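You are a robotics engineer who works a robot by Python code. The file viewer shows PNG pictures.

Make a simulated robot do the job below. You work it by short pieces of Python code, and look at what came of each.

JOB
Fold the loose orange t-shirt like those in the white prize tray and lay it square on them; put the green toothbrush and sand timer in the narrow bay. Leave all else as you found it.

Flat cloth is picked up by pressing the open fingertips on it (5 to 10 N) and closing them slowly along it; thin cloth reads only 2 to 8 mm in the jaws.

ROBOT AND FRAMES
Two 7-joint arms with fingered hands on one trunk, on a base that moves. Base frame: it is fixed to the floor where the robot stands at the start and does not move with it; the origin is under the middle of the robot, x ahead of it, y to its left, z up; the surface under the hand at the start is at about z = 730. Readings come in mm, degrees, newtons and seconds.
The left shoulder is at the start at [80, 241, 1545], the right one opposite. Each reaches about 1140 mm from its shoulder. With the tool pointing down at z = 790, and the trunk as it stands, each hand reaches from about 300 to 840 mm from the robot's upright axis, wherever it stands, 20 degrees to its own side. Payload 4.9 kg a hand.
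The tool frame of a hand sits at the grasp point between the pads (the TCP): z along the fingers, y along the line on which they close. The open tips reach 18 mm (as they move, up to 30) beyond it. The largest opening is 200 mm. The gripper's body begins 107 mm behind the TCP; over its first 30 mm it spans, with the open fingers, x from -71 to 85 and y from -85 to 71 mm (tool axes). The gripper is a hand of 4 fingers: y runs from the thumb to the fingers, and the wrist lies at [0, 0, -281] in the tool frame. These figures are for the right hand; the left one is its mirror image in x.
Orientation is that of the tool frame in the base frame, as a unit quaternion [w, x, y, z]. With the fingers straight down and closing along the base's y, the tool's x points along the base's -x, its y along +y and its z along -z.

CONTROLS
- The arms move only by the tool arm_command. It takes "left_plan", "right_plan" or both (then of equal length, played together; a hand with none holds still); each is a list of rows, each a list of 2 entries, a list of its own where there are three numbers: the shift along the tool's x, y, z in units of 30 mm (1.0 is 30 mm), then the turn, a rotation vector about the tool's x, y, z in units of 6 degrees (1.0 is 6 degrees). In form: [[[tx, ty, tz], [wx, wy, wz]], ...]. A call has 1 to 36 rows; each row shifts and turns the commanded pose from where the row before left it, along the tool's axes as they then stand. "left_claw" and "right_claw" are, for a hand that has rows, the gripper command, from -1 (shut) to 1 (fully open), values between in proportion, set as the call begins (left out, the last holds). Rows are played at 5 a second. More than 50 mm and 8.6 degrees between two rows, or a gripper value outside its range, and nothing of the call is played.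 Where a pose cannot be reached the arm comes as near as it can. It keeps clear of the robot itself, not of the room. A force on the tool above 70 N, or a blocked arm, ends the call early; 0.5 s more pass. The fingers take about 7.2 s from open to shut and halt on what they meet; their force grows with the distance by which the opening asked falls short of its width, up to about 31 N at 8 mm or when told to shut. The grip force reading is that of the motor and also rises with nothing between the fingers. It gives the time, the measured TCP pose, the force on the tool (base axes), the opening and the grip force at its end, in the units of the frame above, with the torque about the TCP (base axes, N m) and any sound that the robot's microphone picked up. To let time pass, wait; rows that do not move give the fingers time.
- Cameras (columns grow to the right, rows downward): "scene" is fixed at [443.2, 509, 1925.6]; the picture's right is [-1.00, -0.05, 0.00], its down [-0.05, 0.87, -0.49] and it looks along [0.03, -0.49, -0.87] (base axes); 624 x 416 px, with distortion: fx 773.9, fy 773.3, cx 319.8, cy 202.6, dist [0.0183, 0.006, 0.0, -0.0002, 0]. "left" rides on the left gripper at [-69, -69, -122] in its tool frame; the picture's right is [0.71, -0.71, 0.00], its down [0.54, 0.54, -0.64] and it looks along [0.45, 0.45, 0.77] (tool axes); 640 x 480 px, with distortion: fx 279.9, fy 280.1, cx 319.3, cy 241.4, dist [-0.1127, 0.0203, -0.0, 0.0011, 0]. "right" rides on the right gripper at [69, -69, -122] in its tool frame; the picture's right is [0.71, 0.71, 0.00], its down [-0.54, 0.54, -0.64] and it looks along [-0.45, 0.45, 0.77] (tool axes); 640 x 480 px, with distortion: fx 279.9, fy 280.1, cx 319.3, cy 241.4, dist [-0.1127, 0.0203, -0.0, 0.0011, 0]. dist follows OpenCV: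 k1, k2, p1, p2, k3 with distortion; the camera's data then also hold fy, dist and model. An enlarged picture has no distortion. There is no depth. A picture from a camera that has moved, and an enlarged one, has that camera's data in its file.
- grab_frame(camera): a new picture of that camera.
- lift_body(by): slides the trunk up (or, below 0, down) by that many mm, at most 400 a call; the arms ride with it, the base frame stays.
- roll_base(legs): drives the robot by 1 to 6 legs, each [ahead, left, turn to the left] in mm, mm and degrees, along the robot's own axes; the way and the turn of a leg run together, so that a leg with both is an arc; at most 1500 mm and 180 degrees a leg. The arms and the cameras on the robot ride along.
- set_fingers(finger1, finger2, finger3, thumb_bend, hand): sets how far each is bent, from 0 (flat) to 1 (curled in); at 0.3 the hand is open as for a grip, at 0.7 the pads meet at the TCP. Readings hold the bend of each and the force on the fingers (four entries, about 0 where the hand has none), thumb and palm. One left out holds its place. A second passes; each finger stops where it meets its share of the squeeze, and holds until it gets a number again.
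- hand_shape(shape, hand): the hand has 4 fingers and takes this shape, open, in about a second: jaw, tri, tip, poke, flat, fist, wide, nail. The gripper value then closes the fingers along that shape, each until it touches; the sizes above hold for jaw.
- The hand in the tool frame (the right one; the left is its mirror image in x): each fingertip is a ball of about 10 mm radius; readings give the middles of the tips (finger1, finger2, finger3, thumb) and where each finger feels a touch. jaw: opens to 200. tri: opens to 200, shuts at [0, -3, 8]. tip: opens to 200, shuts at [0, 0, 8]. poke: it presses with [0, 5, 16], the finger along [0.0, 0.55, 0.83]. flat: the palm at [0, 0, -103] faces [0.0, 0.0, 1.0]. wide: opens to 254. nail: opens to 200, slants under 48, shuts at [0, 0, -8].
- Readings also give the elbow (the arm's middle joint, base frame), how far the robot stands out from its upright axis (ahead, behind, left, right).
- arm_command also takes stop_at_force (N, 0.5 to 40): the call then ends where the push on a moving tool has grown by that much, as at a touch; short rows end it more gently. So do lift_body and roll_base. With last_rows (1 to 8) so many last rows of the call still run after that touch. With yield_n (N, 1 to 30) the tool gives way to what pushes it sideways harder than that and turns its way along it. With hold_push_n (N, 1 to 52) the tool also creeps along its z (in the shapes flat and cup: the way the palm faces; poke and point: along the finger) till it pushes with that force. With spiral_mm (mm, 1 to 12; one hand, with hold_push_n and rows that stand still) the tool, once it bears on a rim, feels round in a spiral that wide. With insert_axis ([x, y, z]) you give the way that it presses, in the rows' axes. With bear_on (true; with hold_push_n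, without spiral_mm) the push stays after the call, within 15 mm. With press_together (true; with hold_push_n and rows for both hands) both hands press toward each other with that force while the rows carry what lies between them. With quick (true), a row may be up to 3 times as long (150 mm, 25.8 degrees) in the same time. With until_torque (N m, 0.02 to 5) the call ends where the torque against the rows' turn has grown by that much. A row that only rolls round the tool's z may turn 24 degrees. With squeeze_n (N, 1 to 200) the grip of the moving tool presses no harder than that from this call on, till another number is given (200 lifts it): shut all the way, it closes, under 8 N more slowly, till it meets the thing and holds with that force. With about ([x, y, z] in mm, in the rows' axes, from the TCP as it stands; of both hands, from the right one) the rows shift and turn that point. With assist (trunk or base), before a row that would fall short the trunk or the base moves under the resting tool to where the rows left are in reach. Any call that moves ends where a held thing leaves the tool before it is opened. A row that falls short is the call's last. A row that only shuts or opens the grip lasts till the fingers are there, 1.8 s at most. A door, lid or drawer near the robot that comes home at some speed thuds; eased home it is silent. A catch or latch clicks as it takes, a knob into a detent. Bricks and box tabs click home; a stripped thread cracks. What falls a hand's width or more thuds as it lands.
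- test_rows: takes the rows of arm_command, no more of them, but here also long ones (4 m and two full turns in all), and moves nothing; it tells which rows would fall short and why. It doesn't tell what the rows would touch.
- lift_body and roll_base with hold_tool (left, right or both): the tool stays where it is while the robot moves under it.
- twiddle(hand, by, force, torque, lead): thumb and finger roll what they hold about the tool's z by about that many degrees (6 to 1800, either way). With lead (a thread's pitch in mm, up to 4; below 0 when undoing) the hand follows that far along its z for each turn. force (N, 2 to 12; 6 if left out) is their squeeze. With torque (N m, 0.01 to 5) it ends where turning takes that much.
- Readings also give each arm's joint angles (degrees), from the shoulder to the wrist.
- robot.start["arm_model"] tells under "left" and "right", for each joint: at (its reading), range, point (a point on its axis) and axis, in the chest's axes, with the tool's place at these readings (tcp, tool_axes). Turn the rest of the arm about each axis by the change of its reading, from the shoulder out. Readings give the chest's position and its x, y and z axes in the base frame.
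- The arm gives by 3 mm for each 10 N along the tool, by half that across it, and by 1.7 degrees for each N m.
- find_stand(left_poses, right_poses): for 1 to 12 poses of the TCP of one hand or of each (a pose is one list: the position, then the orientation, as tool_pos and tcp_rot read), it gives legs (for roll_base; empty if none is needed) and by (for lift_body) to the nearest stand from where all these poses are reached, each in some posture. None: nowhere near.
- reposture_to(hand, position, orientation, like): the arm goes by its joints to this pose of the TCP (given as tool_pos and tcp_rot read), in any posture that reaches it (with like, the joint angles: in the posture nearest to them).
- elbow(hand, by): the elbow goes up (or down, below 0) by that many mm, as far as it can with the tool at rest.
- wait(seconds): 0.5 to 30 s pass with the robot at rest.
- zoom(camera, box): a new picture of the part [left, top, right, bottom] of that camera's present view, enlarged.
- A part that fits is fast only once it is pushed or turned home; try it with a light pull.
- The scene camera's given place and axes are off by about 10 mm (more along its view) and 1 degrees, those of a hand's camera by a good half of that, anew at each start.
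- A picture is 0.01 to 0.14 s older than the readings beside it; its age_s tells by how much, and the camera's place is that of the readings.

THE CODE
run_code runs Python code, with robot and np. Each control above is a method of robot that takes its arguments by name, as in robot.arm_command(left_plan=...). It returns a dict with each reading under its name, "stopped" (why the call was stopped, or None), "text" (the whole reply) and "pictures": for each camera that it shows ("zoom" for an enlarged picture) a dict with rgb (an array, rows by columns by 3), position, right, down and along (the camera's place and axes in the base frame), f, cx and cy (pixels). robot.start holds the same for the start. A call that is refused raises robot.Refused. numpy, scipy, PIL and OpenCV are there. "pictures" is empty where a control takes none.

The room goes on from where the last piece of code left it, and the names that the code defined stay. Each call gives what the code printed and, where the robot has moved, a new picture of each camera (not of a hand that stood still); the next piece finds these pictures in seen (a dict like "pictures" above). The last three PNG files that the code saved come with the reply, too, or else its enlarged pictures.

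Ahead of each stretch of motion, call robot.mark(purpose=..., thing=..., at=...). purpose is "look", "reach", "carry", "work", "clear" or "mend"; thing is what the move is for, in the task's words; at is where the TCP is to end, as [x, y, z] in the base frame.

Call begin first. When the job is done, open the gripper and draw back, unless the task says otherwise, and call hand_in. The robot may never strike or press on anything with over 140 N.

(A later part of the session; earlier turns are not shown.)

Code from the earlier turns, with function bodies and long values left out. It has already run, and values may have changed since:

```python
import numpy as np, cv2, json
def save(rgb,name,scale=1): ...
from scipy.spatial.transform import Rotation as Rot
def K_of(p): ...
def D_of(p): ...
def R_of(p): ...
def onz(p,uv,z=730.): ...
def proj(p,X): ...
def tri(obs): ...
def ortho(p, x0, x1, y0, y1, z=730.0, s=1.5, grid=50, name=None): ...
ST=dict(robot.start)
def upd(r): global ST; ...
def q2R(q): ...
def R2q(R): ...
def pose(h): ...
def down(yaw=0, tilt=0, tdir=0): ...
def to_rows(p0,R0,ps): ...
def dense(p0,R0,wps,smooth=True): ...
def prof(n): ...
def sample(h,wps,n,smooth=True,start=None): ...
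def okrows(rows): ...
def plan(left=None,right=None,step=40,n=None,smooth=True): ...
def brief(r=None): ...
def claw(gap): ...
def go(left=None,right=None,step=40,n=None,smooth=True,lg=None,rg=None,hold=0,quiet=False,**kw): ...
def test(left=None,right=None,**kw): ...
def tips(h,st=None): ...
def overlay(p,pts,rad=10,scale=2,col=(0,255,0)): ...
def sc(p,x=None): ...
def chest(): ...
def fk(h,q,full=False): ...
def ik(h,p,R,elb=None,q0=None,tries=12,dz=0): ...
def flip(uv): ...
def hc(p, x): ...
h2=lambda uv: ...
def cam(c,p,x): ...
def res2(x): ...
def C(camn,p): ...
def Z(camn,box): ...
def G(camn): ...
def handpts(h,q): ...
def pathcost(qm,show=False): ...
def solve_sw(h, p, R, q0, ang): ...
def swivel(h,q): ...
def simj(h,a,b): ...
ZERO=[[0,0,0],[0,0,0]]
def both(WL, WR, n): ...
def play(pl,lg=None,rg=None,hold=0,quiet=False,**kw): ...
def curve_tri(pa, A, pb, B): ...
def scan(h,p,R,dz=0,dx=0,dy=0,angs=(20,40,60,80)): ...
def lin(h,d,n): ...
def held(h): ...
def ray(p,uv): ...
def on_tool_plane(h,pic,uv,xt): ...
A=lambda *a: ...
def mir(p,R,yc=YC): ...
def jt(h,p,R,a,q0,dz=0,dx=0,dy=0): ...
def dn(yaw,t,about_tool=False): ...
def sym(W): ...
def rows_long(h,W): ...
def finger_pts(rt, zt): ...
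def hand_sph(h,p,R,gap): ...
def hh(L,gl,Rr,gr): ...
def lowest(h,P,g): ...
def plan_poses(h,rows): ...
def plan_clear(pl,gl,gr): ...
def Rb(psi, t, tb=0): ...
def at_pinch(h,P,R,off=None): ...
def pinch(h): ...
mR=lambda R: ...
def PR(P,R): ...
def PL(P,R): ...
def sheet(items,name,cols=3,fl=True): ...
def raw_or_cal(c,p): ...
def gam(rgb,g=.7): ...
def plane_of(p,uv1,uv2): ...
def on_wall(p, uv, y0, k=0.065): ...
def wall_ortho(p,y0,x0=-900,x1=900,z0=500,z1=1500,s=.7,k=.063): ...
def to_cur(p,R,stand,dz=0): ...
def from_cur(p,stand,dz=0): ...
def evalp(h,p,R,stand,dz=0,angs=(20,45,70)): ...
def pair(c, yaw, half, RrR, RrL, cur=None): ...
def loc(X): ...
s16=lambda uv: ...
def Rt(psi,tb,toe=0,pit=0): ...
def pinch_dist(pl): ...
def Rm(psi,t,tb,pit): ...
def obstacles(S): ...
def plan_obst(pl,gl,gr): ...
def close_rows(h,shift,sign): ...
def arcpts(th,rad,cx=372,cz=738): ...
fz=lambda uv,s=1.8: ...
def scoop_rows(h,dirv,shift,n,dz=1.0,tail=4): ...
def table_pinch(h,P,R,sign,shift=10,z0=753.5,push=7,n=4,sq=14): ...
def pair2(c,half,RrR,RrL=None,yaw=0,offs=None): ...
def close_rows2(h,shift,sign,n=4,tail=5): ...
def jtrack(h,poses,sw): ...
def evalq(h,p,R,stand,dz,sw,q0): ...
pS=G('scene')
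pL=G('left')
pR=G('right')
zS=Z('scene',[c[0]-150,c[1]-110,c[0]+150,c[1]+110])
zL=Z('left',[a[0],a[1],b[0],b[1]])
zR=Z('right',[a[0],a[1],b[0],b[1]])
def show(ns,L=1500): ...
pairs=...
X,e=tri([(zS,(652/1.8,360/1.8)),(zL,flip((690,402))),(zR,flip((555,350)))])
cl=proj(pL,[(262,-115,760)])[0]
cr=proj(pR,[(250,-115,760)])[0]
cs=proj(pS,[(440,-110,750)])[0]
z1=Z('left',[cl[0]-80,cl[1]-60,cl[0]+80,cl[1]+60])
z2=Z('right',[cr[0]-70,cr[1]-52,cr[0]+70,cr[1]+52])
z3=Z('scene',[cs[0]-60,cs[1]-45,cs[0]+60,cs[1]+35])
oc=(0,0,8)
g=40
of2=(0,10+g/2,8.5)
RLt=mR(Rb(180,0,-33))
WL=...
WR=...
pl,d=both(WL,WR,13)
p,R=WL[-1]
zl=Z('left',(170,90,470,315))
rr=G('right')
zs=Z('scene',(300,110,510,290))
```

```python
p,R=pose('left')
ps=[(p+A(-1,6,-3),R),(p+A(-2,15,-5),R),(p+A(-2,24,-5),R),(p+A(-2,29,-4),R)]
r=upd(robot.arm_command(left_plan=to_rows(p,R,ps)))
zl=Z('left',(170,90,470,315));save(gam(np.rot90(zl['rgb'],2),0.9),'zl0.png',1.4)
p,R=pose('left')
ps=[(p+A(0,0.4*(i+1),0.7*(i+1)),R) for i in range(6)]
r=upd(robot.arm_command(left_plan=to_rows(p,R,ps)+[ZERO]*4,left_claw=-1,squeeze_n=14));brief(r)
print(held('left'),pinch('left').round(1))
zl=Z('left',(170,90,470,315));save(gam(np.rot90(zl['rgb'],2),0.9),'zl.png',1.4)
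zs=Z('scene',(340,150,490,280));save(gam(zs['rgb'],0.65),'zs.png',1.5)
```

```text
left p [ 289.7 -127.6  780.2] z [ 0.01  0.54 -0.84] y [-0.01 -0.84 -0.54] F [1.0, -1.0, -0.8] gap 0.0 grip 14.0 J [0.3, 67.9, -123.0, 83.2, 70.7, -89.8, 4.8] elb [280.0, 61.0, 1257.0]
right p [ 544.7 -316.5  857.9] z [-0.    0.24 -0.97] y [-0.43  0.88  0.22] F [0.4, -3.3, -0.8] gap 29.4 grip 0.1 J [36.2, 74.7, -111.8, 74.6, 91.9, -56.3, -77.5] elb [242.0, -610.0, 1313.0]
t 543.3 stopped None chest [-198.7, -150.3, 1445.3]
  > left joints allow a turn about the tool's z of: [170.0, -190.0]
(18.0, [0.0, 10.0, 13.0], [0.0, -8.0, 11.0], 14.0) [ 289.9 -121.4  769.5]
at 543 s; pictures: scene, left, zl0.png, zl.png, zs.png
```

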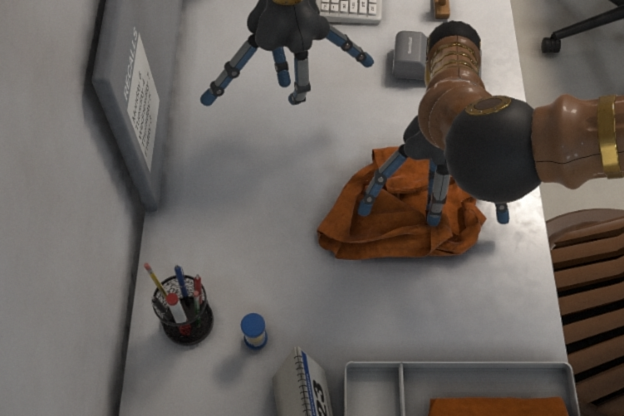

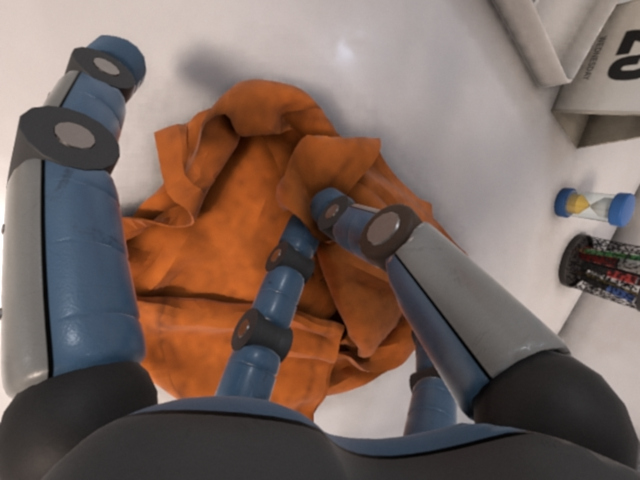

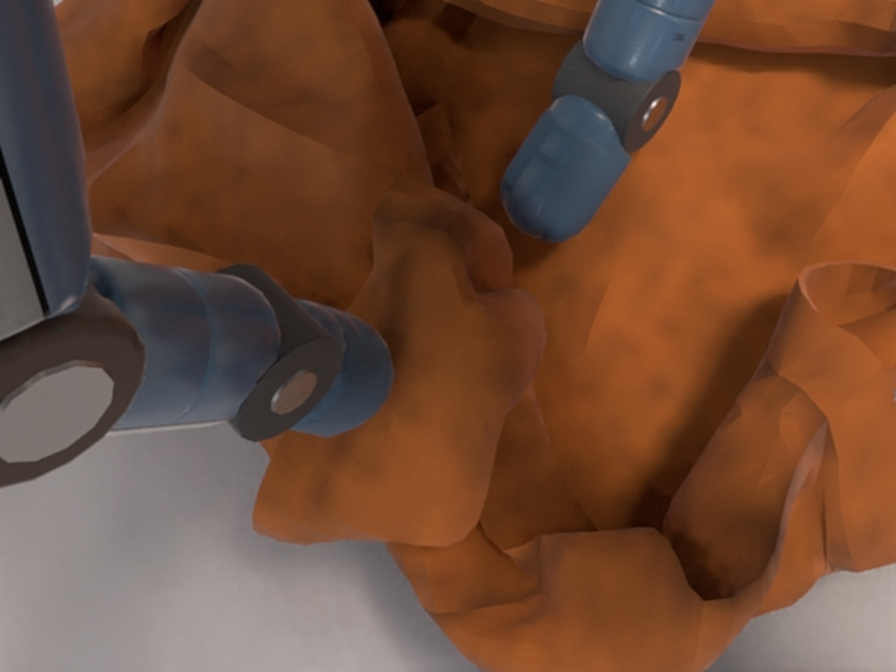

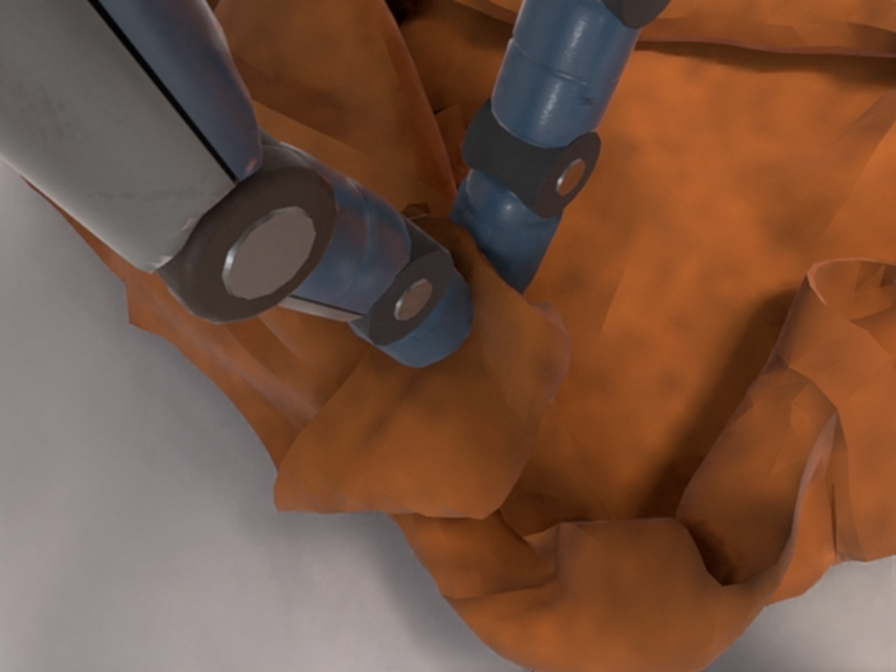

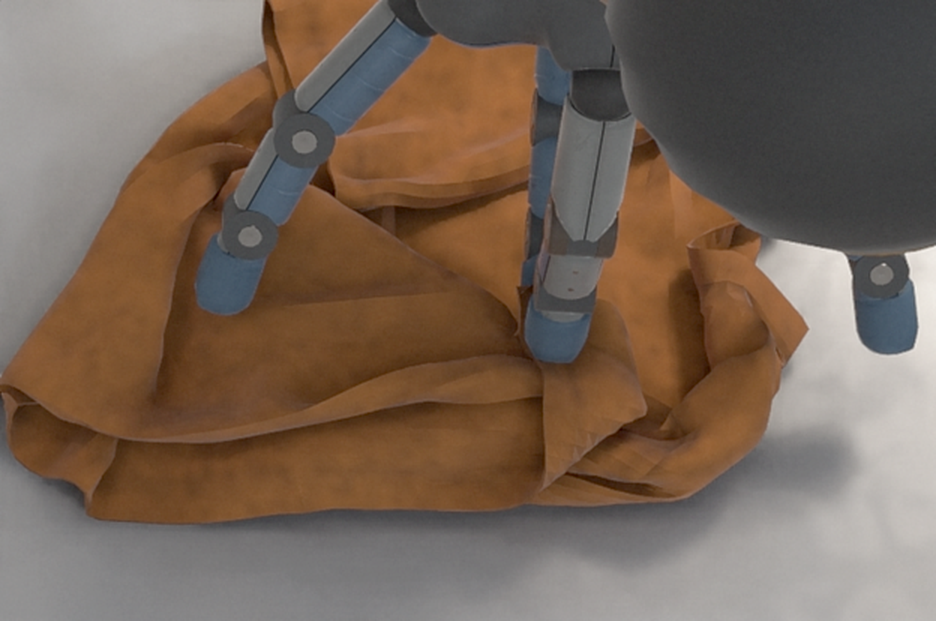

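```python
oc=(0,0,8)
RC=Rb(228,0,2)
WL=[at_pinch('left',(292,-100,805),mR(Rb(180,0,-22))),at_pinch('left',(318,-35,842),mR(Rb(180,0,-4))),at_pinch('left',(365,35,850),mR(Rb(180,0,12)))]
WR=[at_pinch('right',(540,-280,850),Rb(210,0,12),off=oc),at_pinch('right',(505,-190,825),Rb(220,0,7),off=oc),at_pinch('right',(468,-119,788),RC,off=oc)]
pl,d=both(WL,WR,13)
print(len(pl['left_plan']),min(plan_clear(pl,0,26)),plan_obst(pl,0,26))
t=robot.test_rows(**pl)['text'];print(t)
if t.startswith('every row') and min(plan_clear(pl,0,26))[0]>15:
    robot.mark(purpose='mend',thing='hem corners of the orange t-shirt',at=WR[-1][0].round().tolist())
    play(pl,rg=26);print(held('left'))
    zr=Z('right',(150,60,490,315));save(gam(np.rot90(zr['rgb'],2),0.7),'zr.png',1.6)
    save(gam(ortho(zr,400,540,-200,-20,z=738,s=6,grid=20),0.7),'o.png')
    l=G('left');save(gam(np.rot90(l['rgb'],2),0.9),'l.png',1.6)
```

```text
13 (73, 'f2', 'palm') {'left': {'table': 32}, 'right': {'back': 66, 'table': 46}}
every row is in reach
left fingertips at the last pose, as now bent (base frame): [[248.0, 38.0, 856.0], [364.0, 27.0, 851.0], [480.0, 39.0, 856.0], [364.0, 45.0, 849.0]]
right fingertips at the last pose, as now bent (base frame): [[371.0, -227.0, 804.0], [452.0, -103.0, 787.0], [566.0, -11.0, 811.0], [487.0, -134.0, 786.0]]
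left p [363.6  39.9 861.9] z [ 0.   -0.21 -0.98] y [ 0.   -0.98  0.21] F [0.8, 2.0, -0.5] gap 0.0 grip 14.1 J [51.1, 79.5, -123.1, 108.3, 73.2, -52.0, -27.1] elb [174.0, 410.0, 1341.0]
right p [ 468.9 -117.3  794.6] z [ 0.    0.03 -1.  ] y [-0.74  0.67  0.02] F [-1.4, -0.5, -0.3] gap 26.6 grip 0.1 J [11.7, 73.0, -117.7, 73.0, 80.3, -57.4, -69.6] elb [295.0, -439.0, 1296.0]
t 547.1 stopped None chest [-198.9, -146.4, 1444.4]
  > left joints allow a turn about the tool's z of: [150.0, -240.0]
  > right joints allow a turn about the tool's z of: [250.0, -100.0]
(19.3, [-1.0, 11.0, 14.0], [0.0, -8.0, 11.0], 14.1)
at 549 s; pictures: scene, right, left, zr.png, o.png, l.png
```

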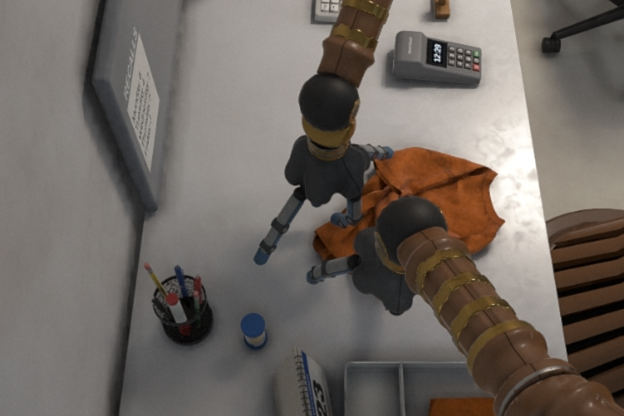

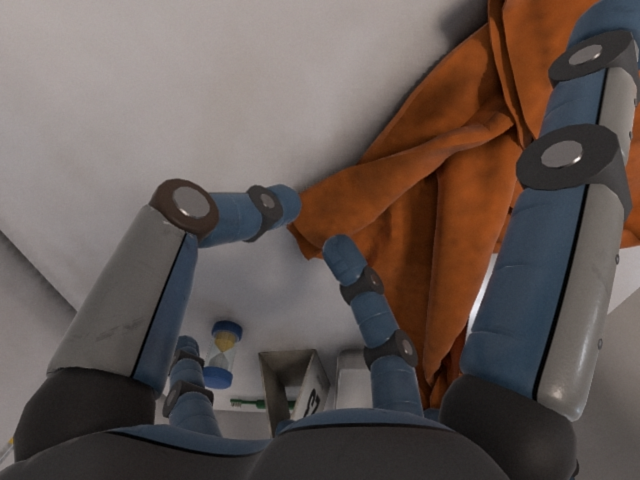

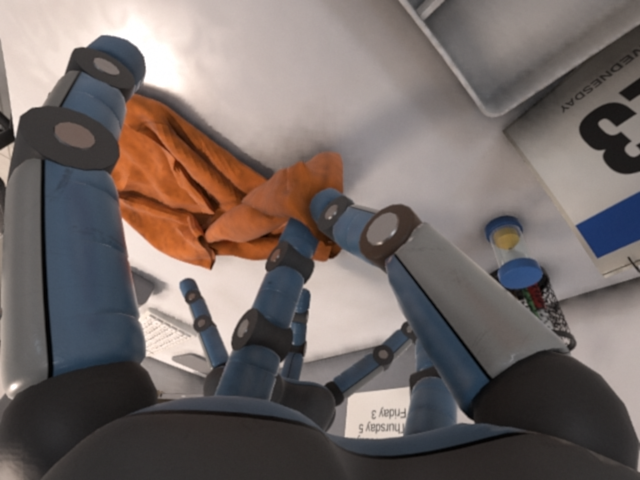

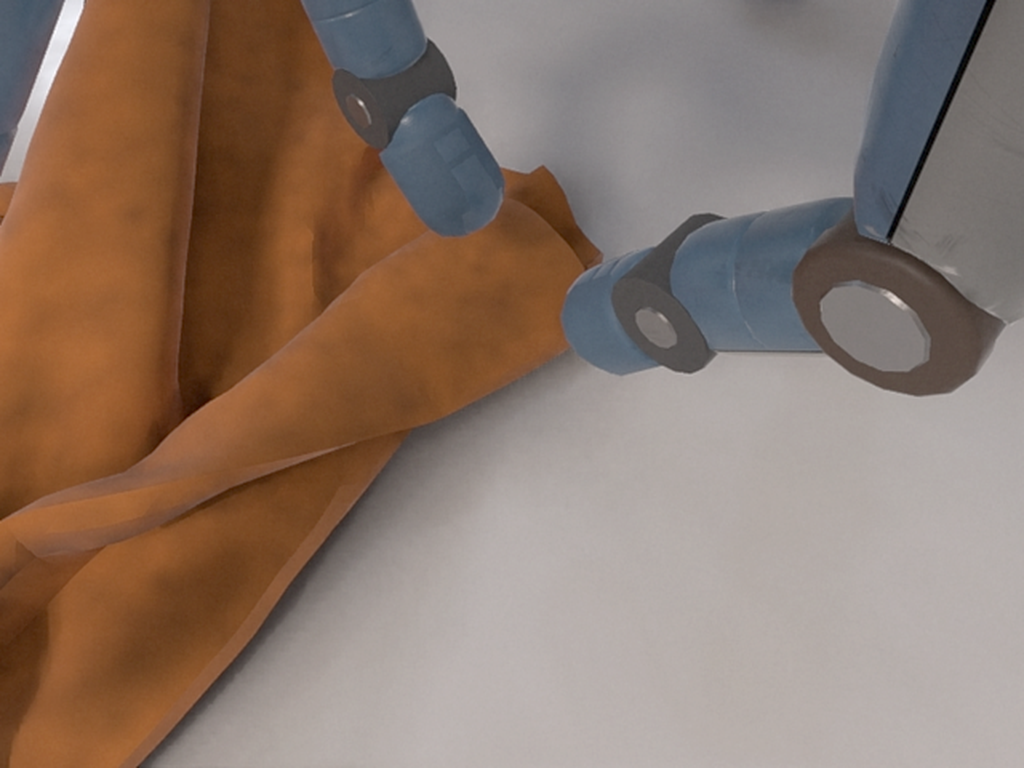

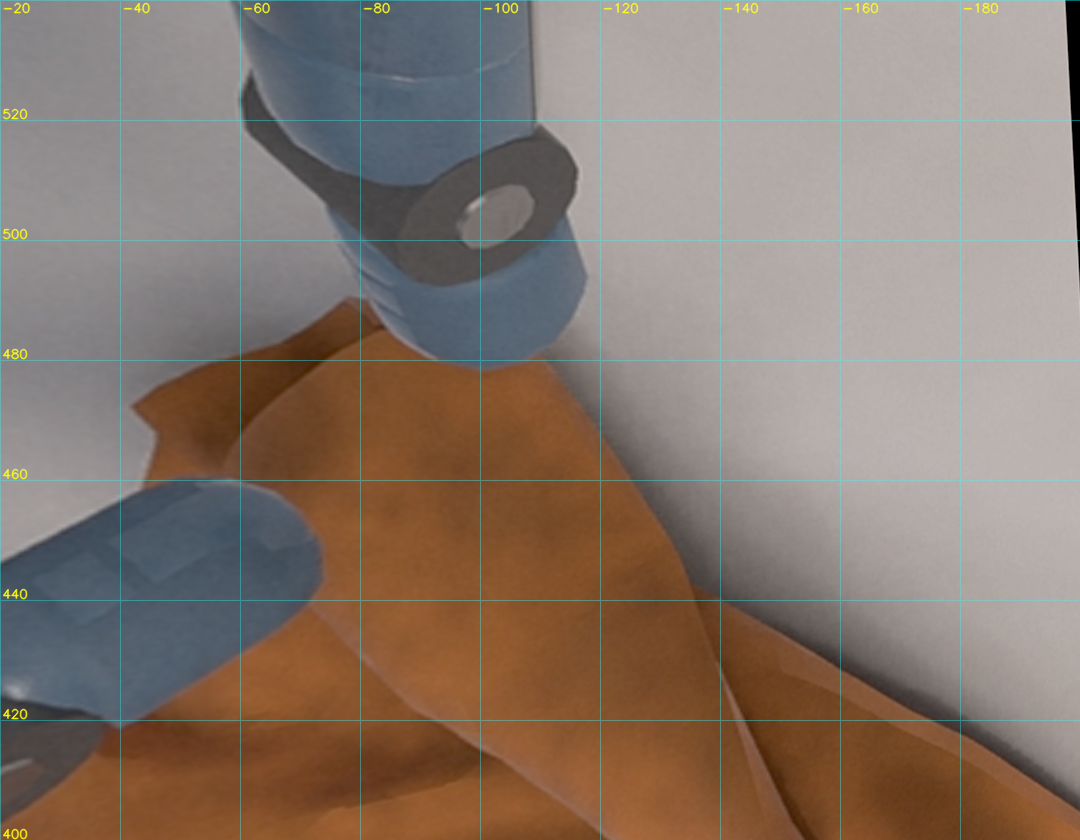

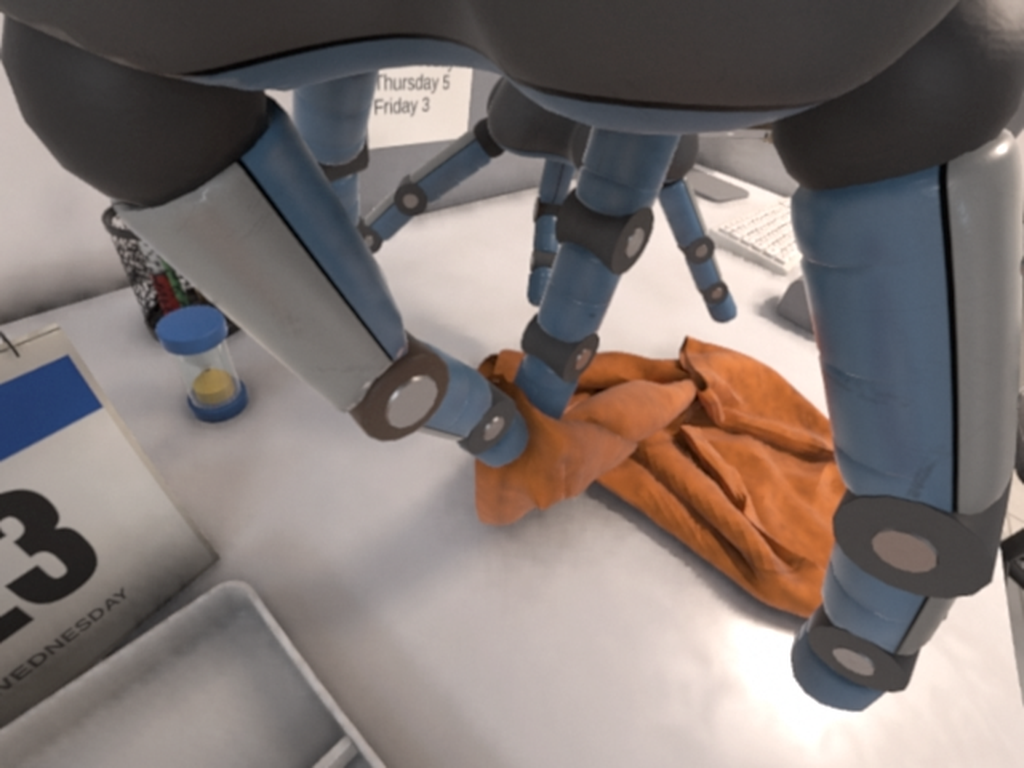

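```python
table_pinch('right',(461,-116),Rb(222,0,2),+1,shift=8,z0=754)
print(held('left'))
zr=Z('right',(150,60,490,315));save(gam(np.rot90(zr['rgb'],2),0.7),'zr.png',1.6)
zs=Z('scene',(300,130,520,290));save(gam(zs['rgb'],0.65),'zs.png',1.7)
```

```text
pressed [-3.4, 0.0, 8.5] [[446.6, -100.4, 743.6], [476.3, -132.9, 741.6]]
(13.4, [-0.0, 6.0, 7.0], [-1.0, -7.0, 10.0], 14.6) [ 456.8 -111.   742.8] [-0.7, 0.2, 6.2] None
(19.3, [-1.0, 11.0, 14.0], [0.0, -8.0, 11.0], 13.9)
at 558 s; pictures: scene, right, zr.png, zs.png
```

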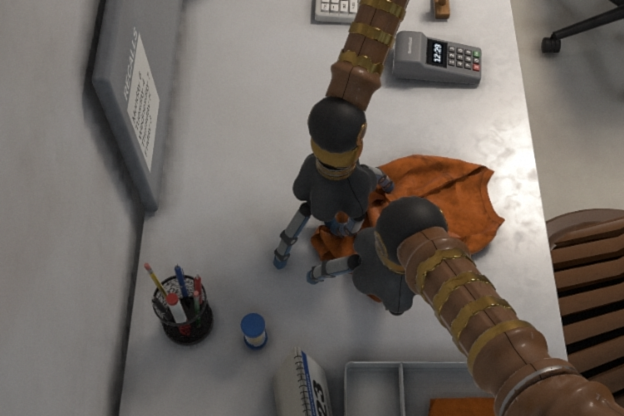

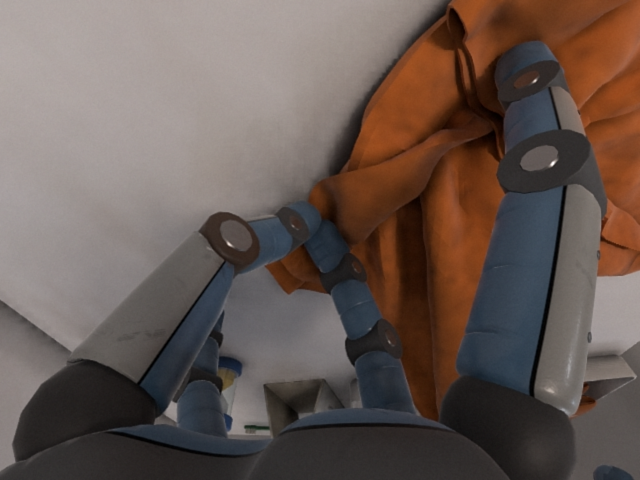

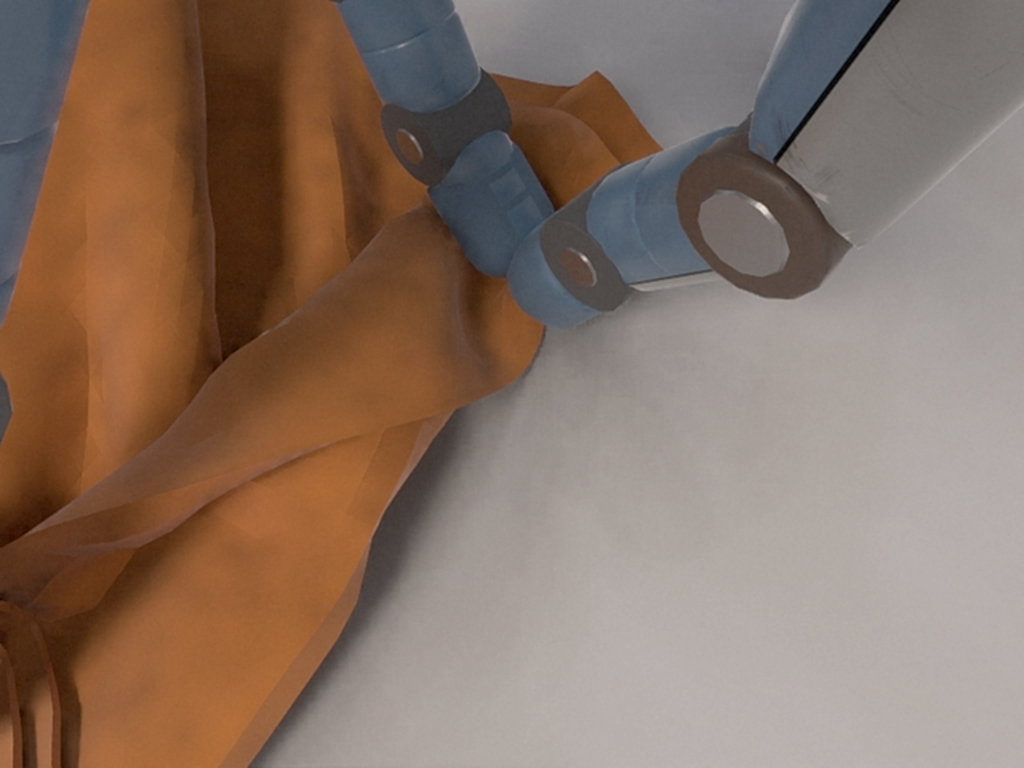

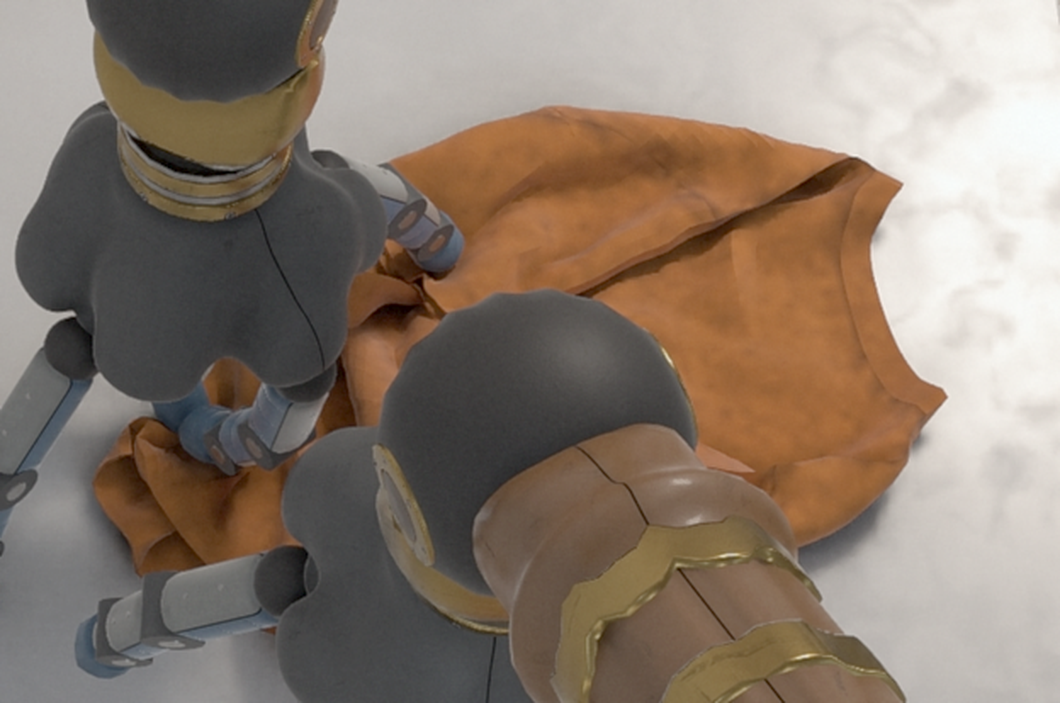

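```python
c=proj(G('right'),[pinch('right')])[0]
zr=Z('right',(c[0]-75,c[1]-56,c[0]+75,c[1]+56));save(gam(np.rot90(zr['rgb'],2),0.6),'zr.png',1.6)
c=proj(pS,[pinch('right')])[0]
zs=Z('scene',(c[0]-50,c[1]-35,c[0]+50,c[1]+45));save(gam(zs['rgb'],0.55),'zs.png',1.8)
l=G('left');c=proj(l,[pinch('right')])[0];print(c)
zl=Z('left',(c[0]-60,c[1]-45,c[0]+60,c[1]+45));save(gam(np.rot90(zl['rgb'],2),0.8),'zl.png',1.6)
print(tips('right').round(1),ST['right_finger forces'])
```

```text
[301.71975395 252.85798849]
[[ 362.4 -196.   745.9]
 [ 452.2 -106.3  744.2]
 [ 547.   -29.   752.4]
 [ 461.3 -115.7  741.4]] [0.1, 0.1, 0.0, 0.0, 0.0, 0.1]
at 558 s; pictures: zr.png, zs.png, zl.png
```

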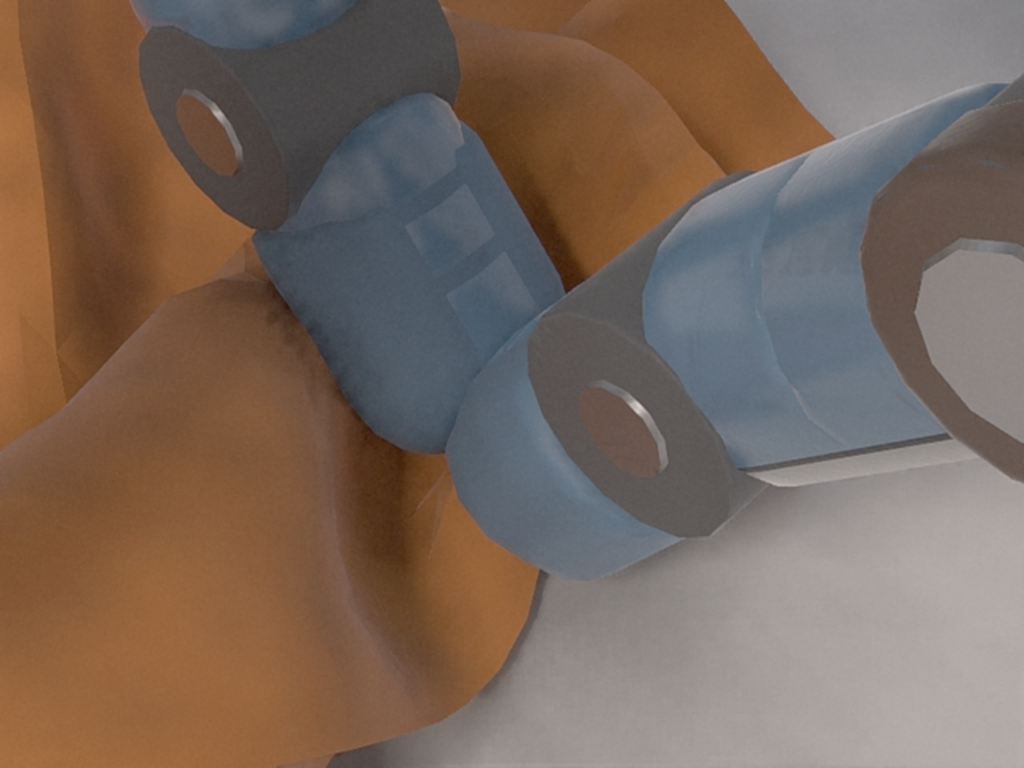

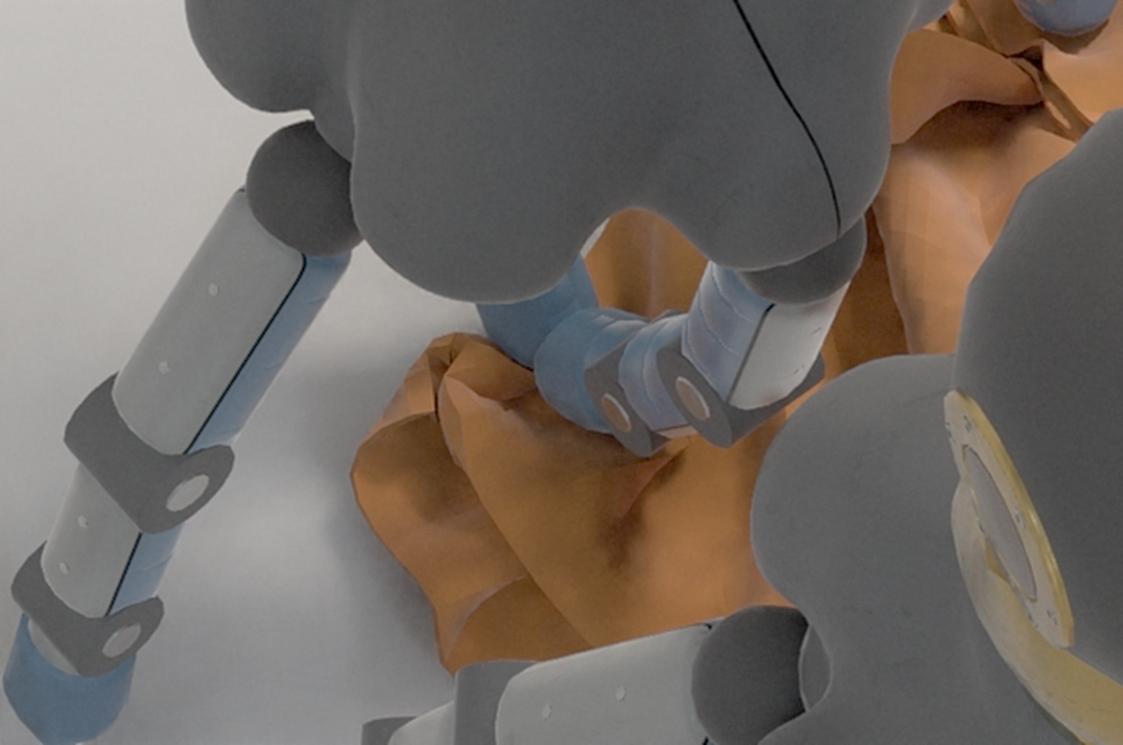

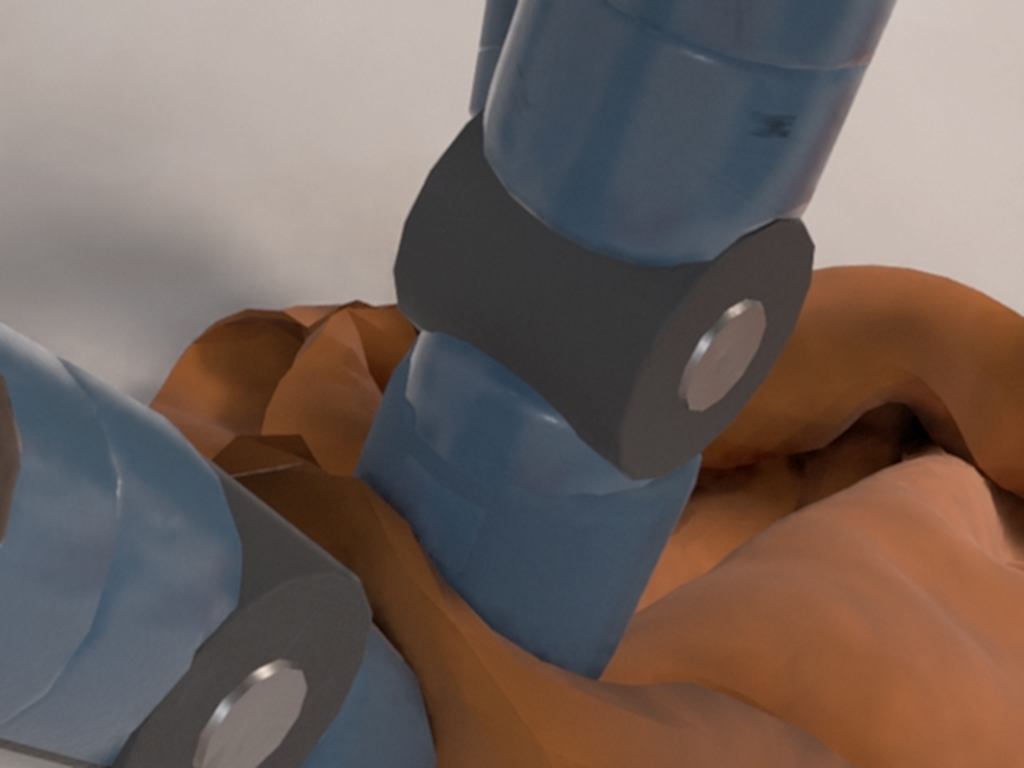

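```python
def Rtool(R,ax,ay): return R*Rot.from_rotvec(np.radians([ax,ay,0]))
R0=Rb(220,0,0)
for ax,ay in((3,2.5),(-3,2.5),(3,-2.5),(-3,-2.5)):
    R=Rtool(R0,ax,ay);print(ax,ay,[round(R.apply(v)[2],1) for v in((114,0,2),(0,29,8),(-114,0,2),(0,-29,8))],R.apply((114,0,0)).round())
```

```text
3 2.5 [np.float64(3.0), np.float64(-9.5), np.float64(-7.0), np.float64(-6.5)] [-87. -73.   5.]
-3 2.5 [np.float64(3.0), np.float64(-6.5), np.float64(-7.0), np.float64(-9.5)] [-87. -73.   5.]
3 -2.5 [np.float64(-7.0), np.float64(-9.5), np.float64(3.0), np.float64(-6.5)] [-87. -73.  -5.]
-3 -2.5 [np.float64(-7.0), np.float64(-6.5), np.float64(3.0), np.float64(-9.5)] [-87. -73.  -5.]
at 558 s; pictures: none, as the robot has not moved
```

```python
RC=Rtool(Rb(220,0,0),-3,2.5)
p,R=pose('right')
W=[(p+A(1,-1,12),R),at_pinch('right',(464,-120,762),RC,off=oc)]
robot.mark(purpose='mend',thing='right hem corner of the orange t-shirt',at=[464,-120,750])
go(right=W,n=4,hold=3,rg=38)
print(tips('right').round(1))
rr=G('right');c=proj(rr,[(464,-120,740)])[0]
zr=Z('right',(c[0]-110,c[1]-82,c[0]+110,c[1]+82));save(gam(np.rot90(zr['rgb'],2),0.6),'zr.png',1.6)
save(gam(ortho(zr,400,540,-200,-20,z=736,s=6,grid=20),0.7),'o.png')
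c=proj(pS,[(464,-110,745)])[0]
zs=Z('scene',(c[0]-50,c[1]-35,c[0]+50,c[1]+45));save(gam(zs['rgb'],0.55),'zs.png',1.8)
```

```text
left p [363.6  39.9 861.9] z [ 0.   -0.21 -0.98] y [ 0.   -0.98  0.21] F [1.0, 1.5, -0.2] gap 0.0 grip 14.1 J [51.0, 79.5, -123.2, 108.2, 73.2, -52.0, -27.1] elb [174.0, 410.0, 1341.0]
right p [ 463.9 -120.2  767.5] z [-0.06  0.01 -1.  ] y [-0.64  0.76  0.05] F [-0.4, -0.7, 0.0] gap 39.0 grip 0.0 J [9.6, 69.4, -115.8, 65.9, 83.5, -59.9, -68.2] elb [287.0, -421.0, 1271.0]
t 559.9 stopped None chest [-198.9, -146.3, 1445.0]
  > right joints allow a turn about the tool's z of: [240.0, -100.0]
[[ 352.8 -214.8  787.3]
 [ 445.9  -99.1  760.7]
 [ 575.9  -26.1  774.7]
 [ 482.1 -142.7  758. ]]
at 560 s; pictures: scene, right, zr.png, o.png, zs.png
```

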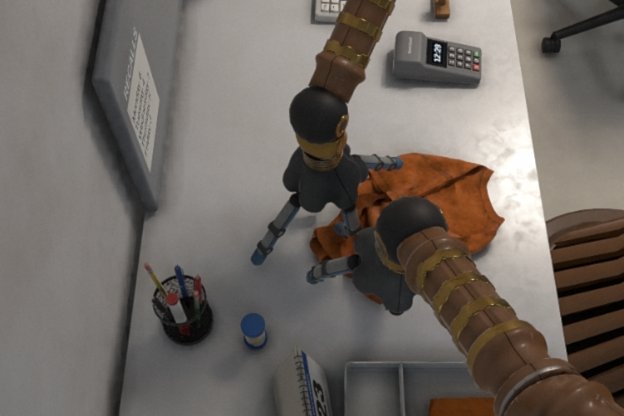

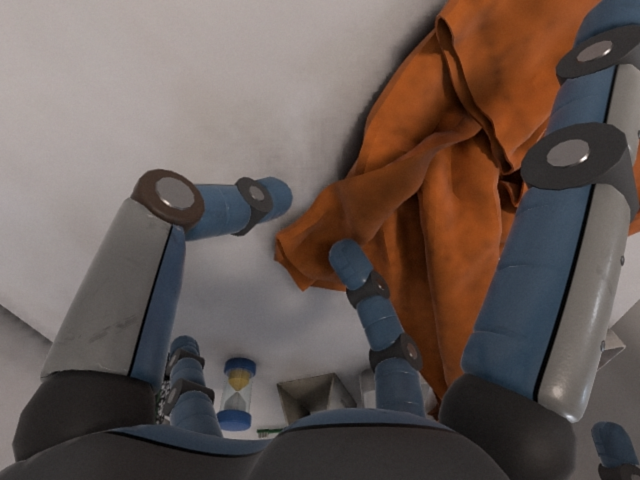

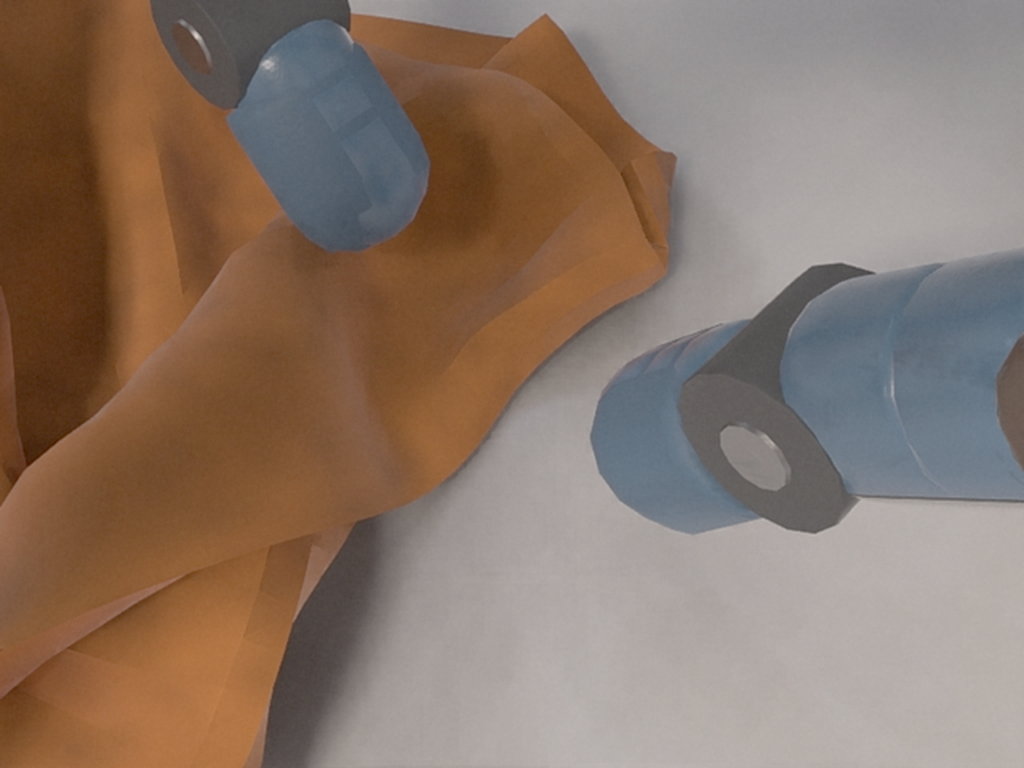

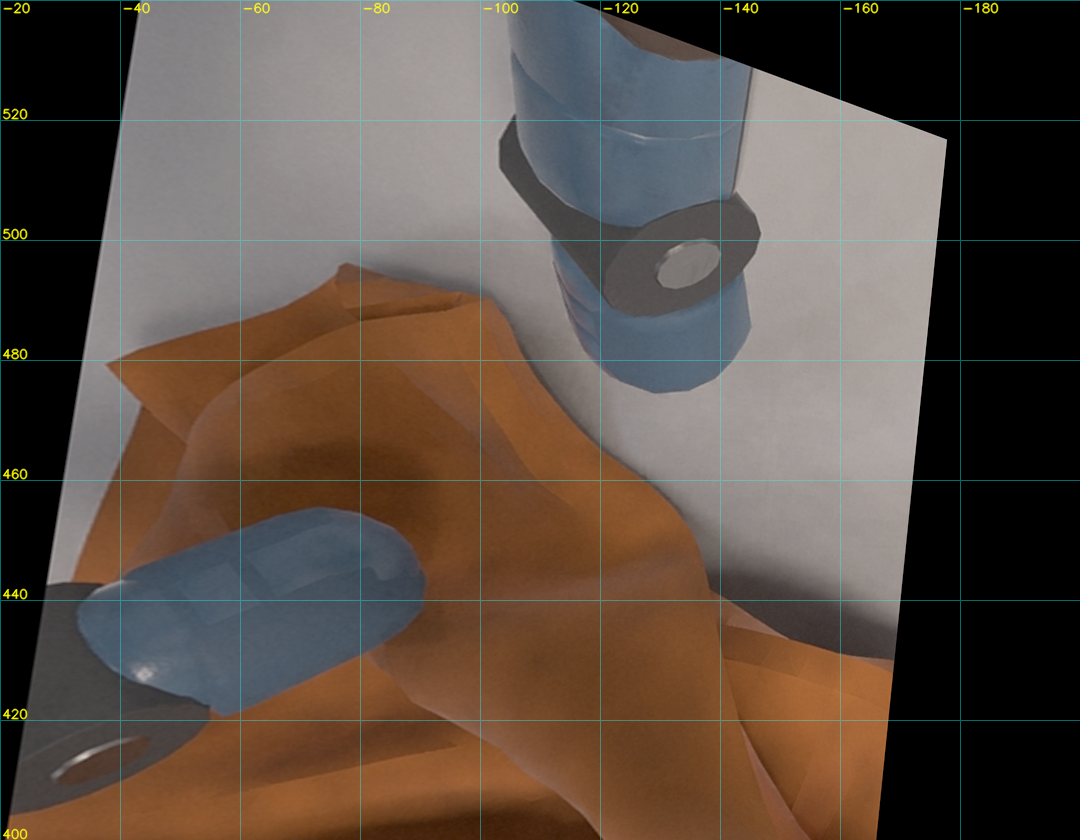

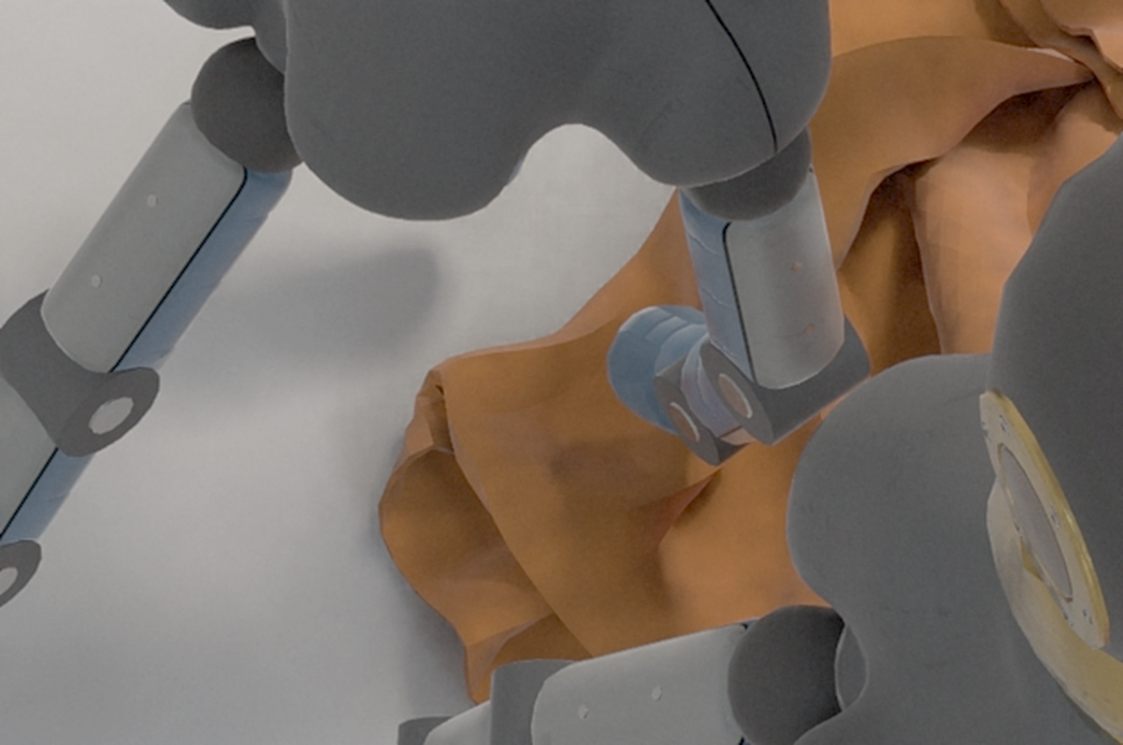

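```python
table_pinch('right',(464.5,-108),RC,+1,shift=13,z0=753.5,n=3)
print(tips('right').round(1),ST['right_finger forces'])
c=proj(G('right'),[pinch('right')])[0]
zr=Z('right',(c[0]-110,c[1]-82,c[0]+110,c[1]+82));save(gam(np.rot90(zr['rgb'],2),0.6),'zr.png',1.6)
```

```text
pressed [-0.7, -2.0, 6.2] [[447.6, -87.5, 744.1], [482.5, -129.8, 742.2]]
(20.1, [1.0, 11.0, 9.0], [0.0, -9.0, 10.0], 13.7) [454.7 -97.  743.1] [-3.1, -0.1, 6.7] None
[[ 358.9 -179.9  757.7]
 [ 448.1  -89.4  743.9]
 [ 554.8  -16.   747.9]
 [ 461.2 -104.6  742.2]] [0.0, 0.1, 0.1, 0.1, 0.9, 0.1]
at 565 s; pictures: scene, right, zr.png
```

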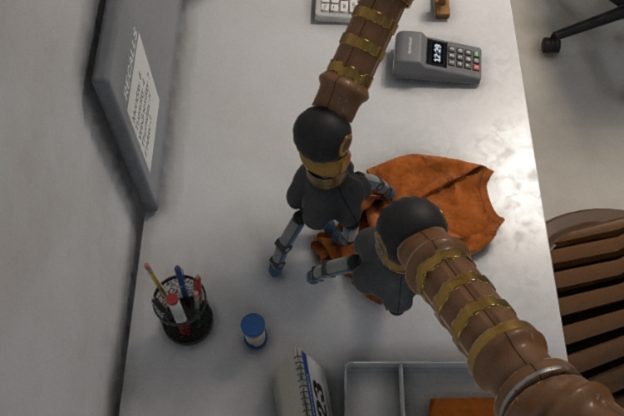

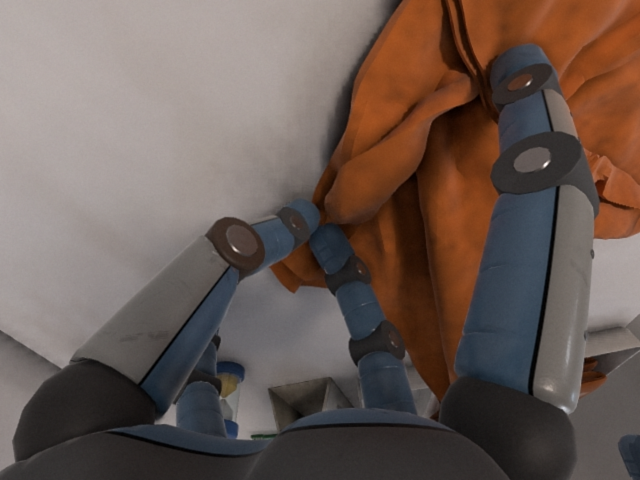

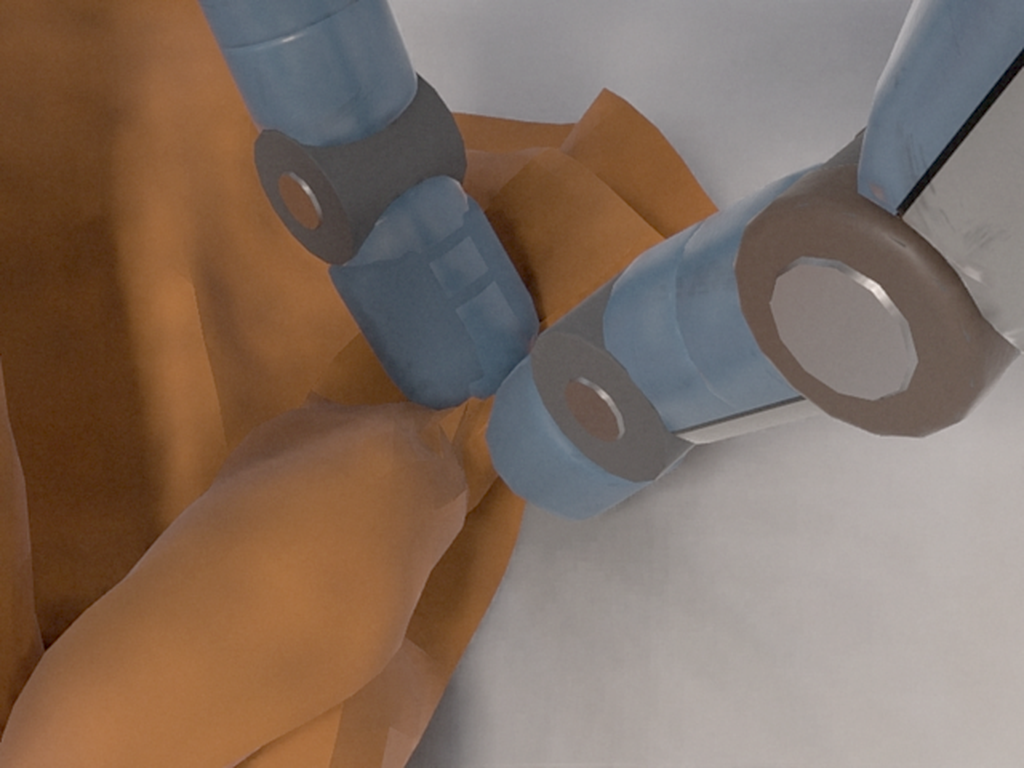

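```python
robot.mark(purpose='mend',thing='hem of the orange t-shirt',at=[590,-160,790])
WR=[at_pinch('right',(458,-104,768),RC),at_pinch('right',(478,-145,805),Rb(214,0,6))]
WL=[at_pinch('left',(378,36,851),mR(Rb(180,0,12))),at_pinch('left',(410,34,852),mR(Rb(180,0,12)))]
pl,d=both(WL,WR,7)
print(min(plan_clear(pl,0,0)),plan_obst(pl,0,0))
play(pl);print(held('left'),held('right'))
rr=G('right');c=proj(rr,[pinch('right')])[0]
zr=Z('right',(c[0]-150,c[1]-112,c[0]+150,c[1]+112));save(gam(np.rot90(zr['rgb'],2),0.6),'zr.png',1.6)
s=Z('scene',(270,100,540,300));save(gam(ortho(s,130,650,-360,80,z=736,s=2,grid=50),0.7),'o.png')
```

```text
(53, 'f2', 'palm') {'left': {'calmid': 76, 'caltop': 65, 'timer': 75}, 'right': {'table': 6}}
left p [410.3  37.7 863.1] z [-0.   -0.21 -0.98] y [-0.   -0.98  0.21] F [-0.4, -0.1, 0.6] gap 0.0 grip 14.0 J [47.9, 78.8, -120.2, 100.8, 78.8, -53.0, -33.7] elb [191.0, 392.0, 1338.0]
right p [ 479.2 -146.6  812.2] z [-0.    0.1  -0.99] y [-0.56  0.82  0.09] F [-1.4, -0.3, 0.8] gap 0.0 grip 13.8 J [18.7, 72.3, -114.7, 76.5, 79.8, -57.3, -60.7] elb [285.0, -488.0, 1293.0]
t 567.3 stopped None chest [-198.7, -146.9, 1445.0]
  > left joints allow a turn about the tool's z of: [140.0, -240.0]
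  > right joints allow a turn about the tool's z of: [240.0, -110.0]
(19.3, [-1.0, 11.0, 14.0], [0.0, -8.0, 11.0], 14.0) (20.1, [1.0, 11.0, 9.0], [0.0, -9.0, 10.0], 13.8)
at 568 s; pictures: scene, right, left, zr.png, o.png
```

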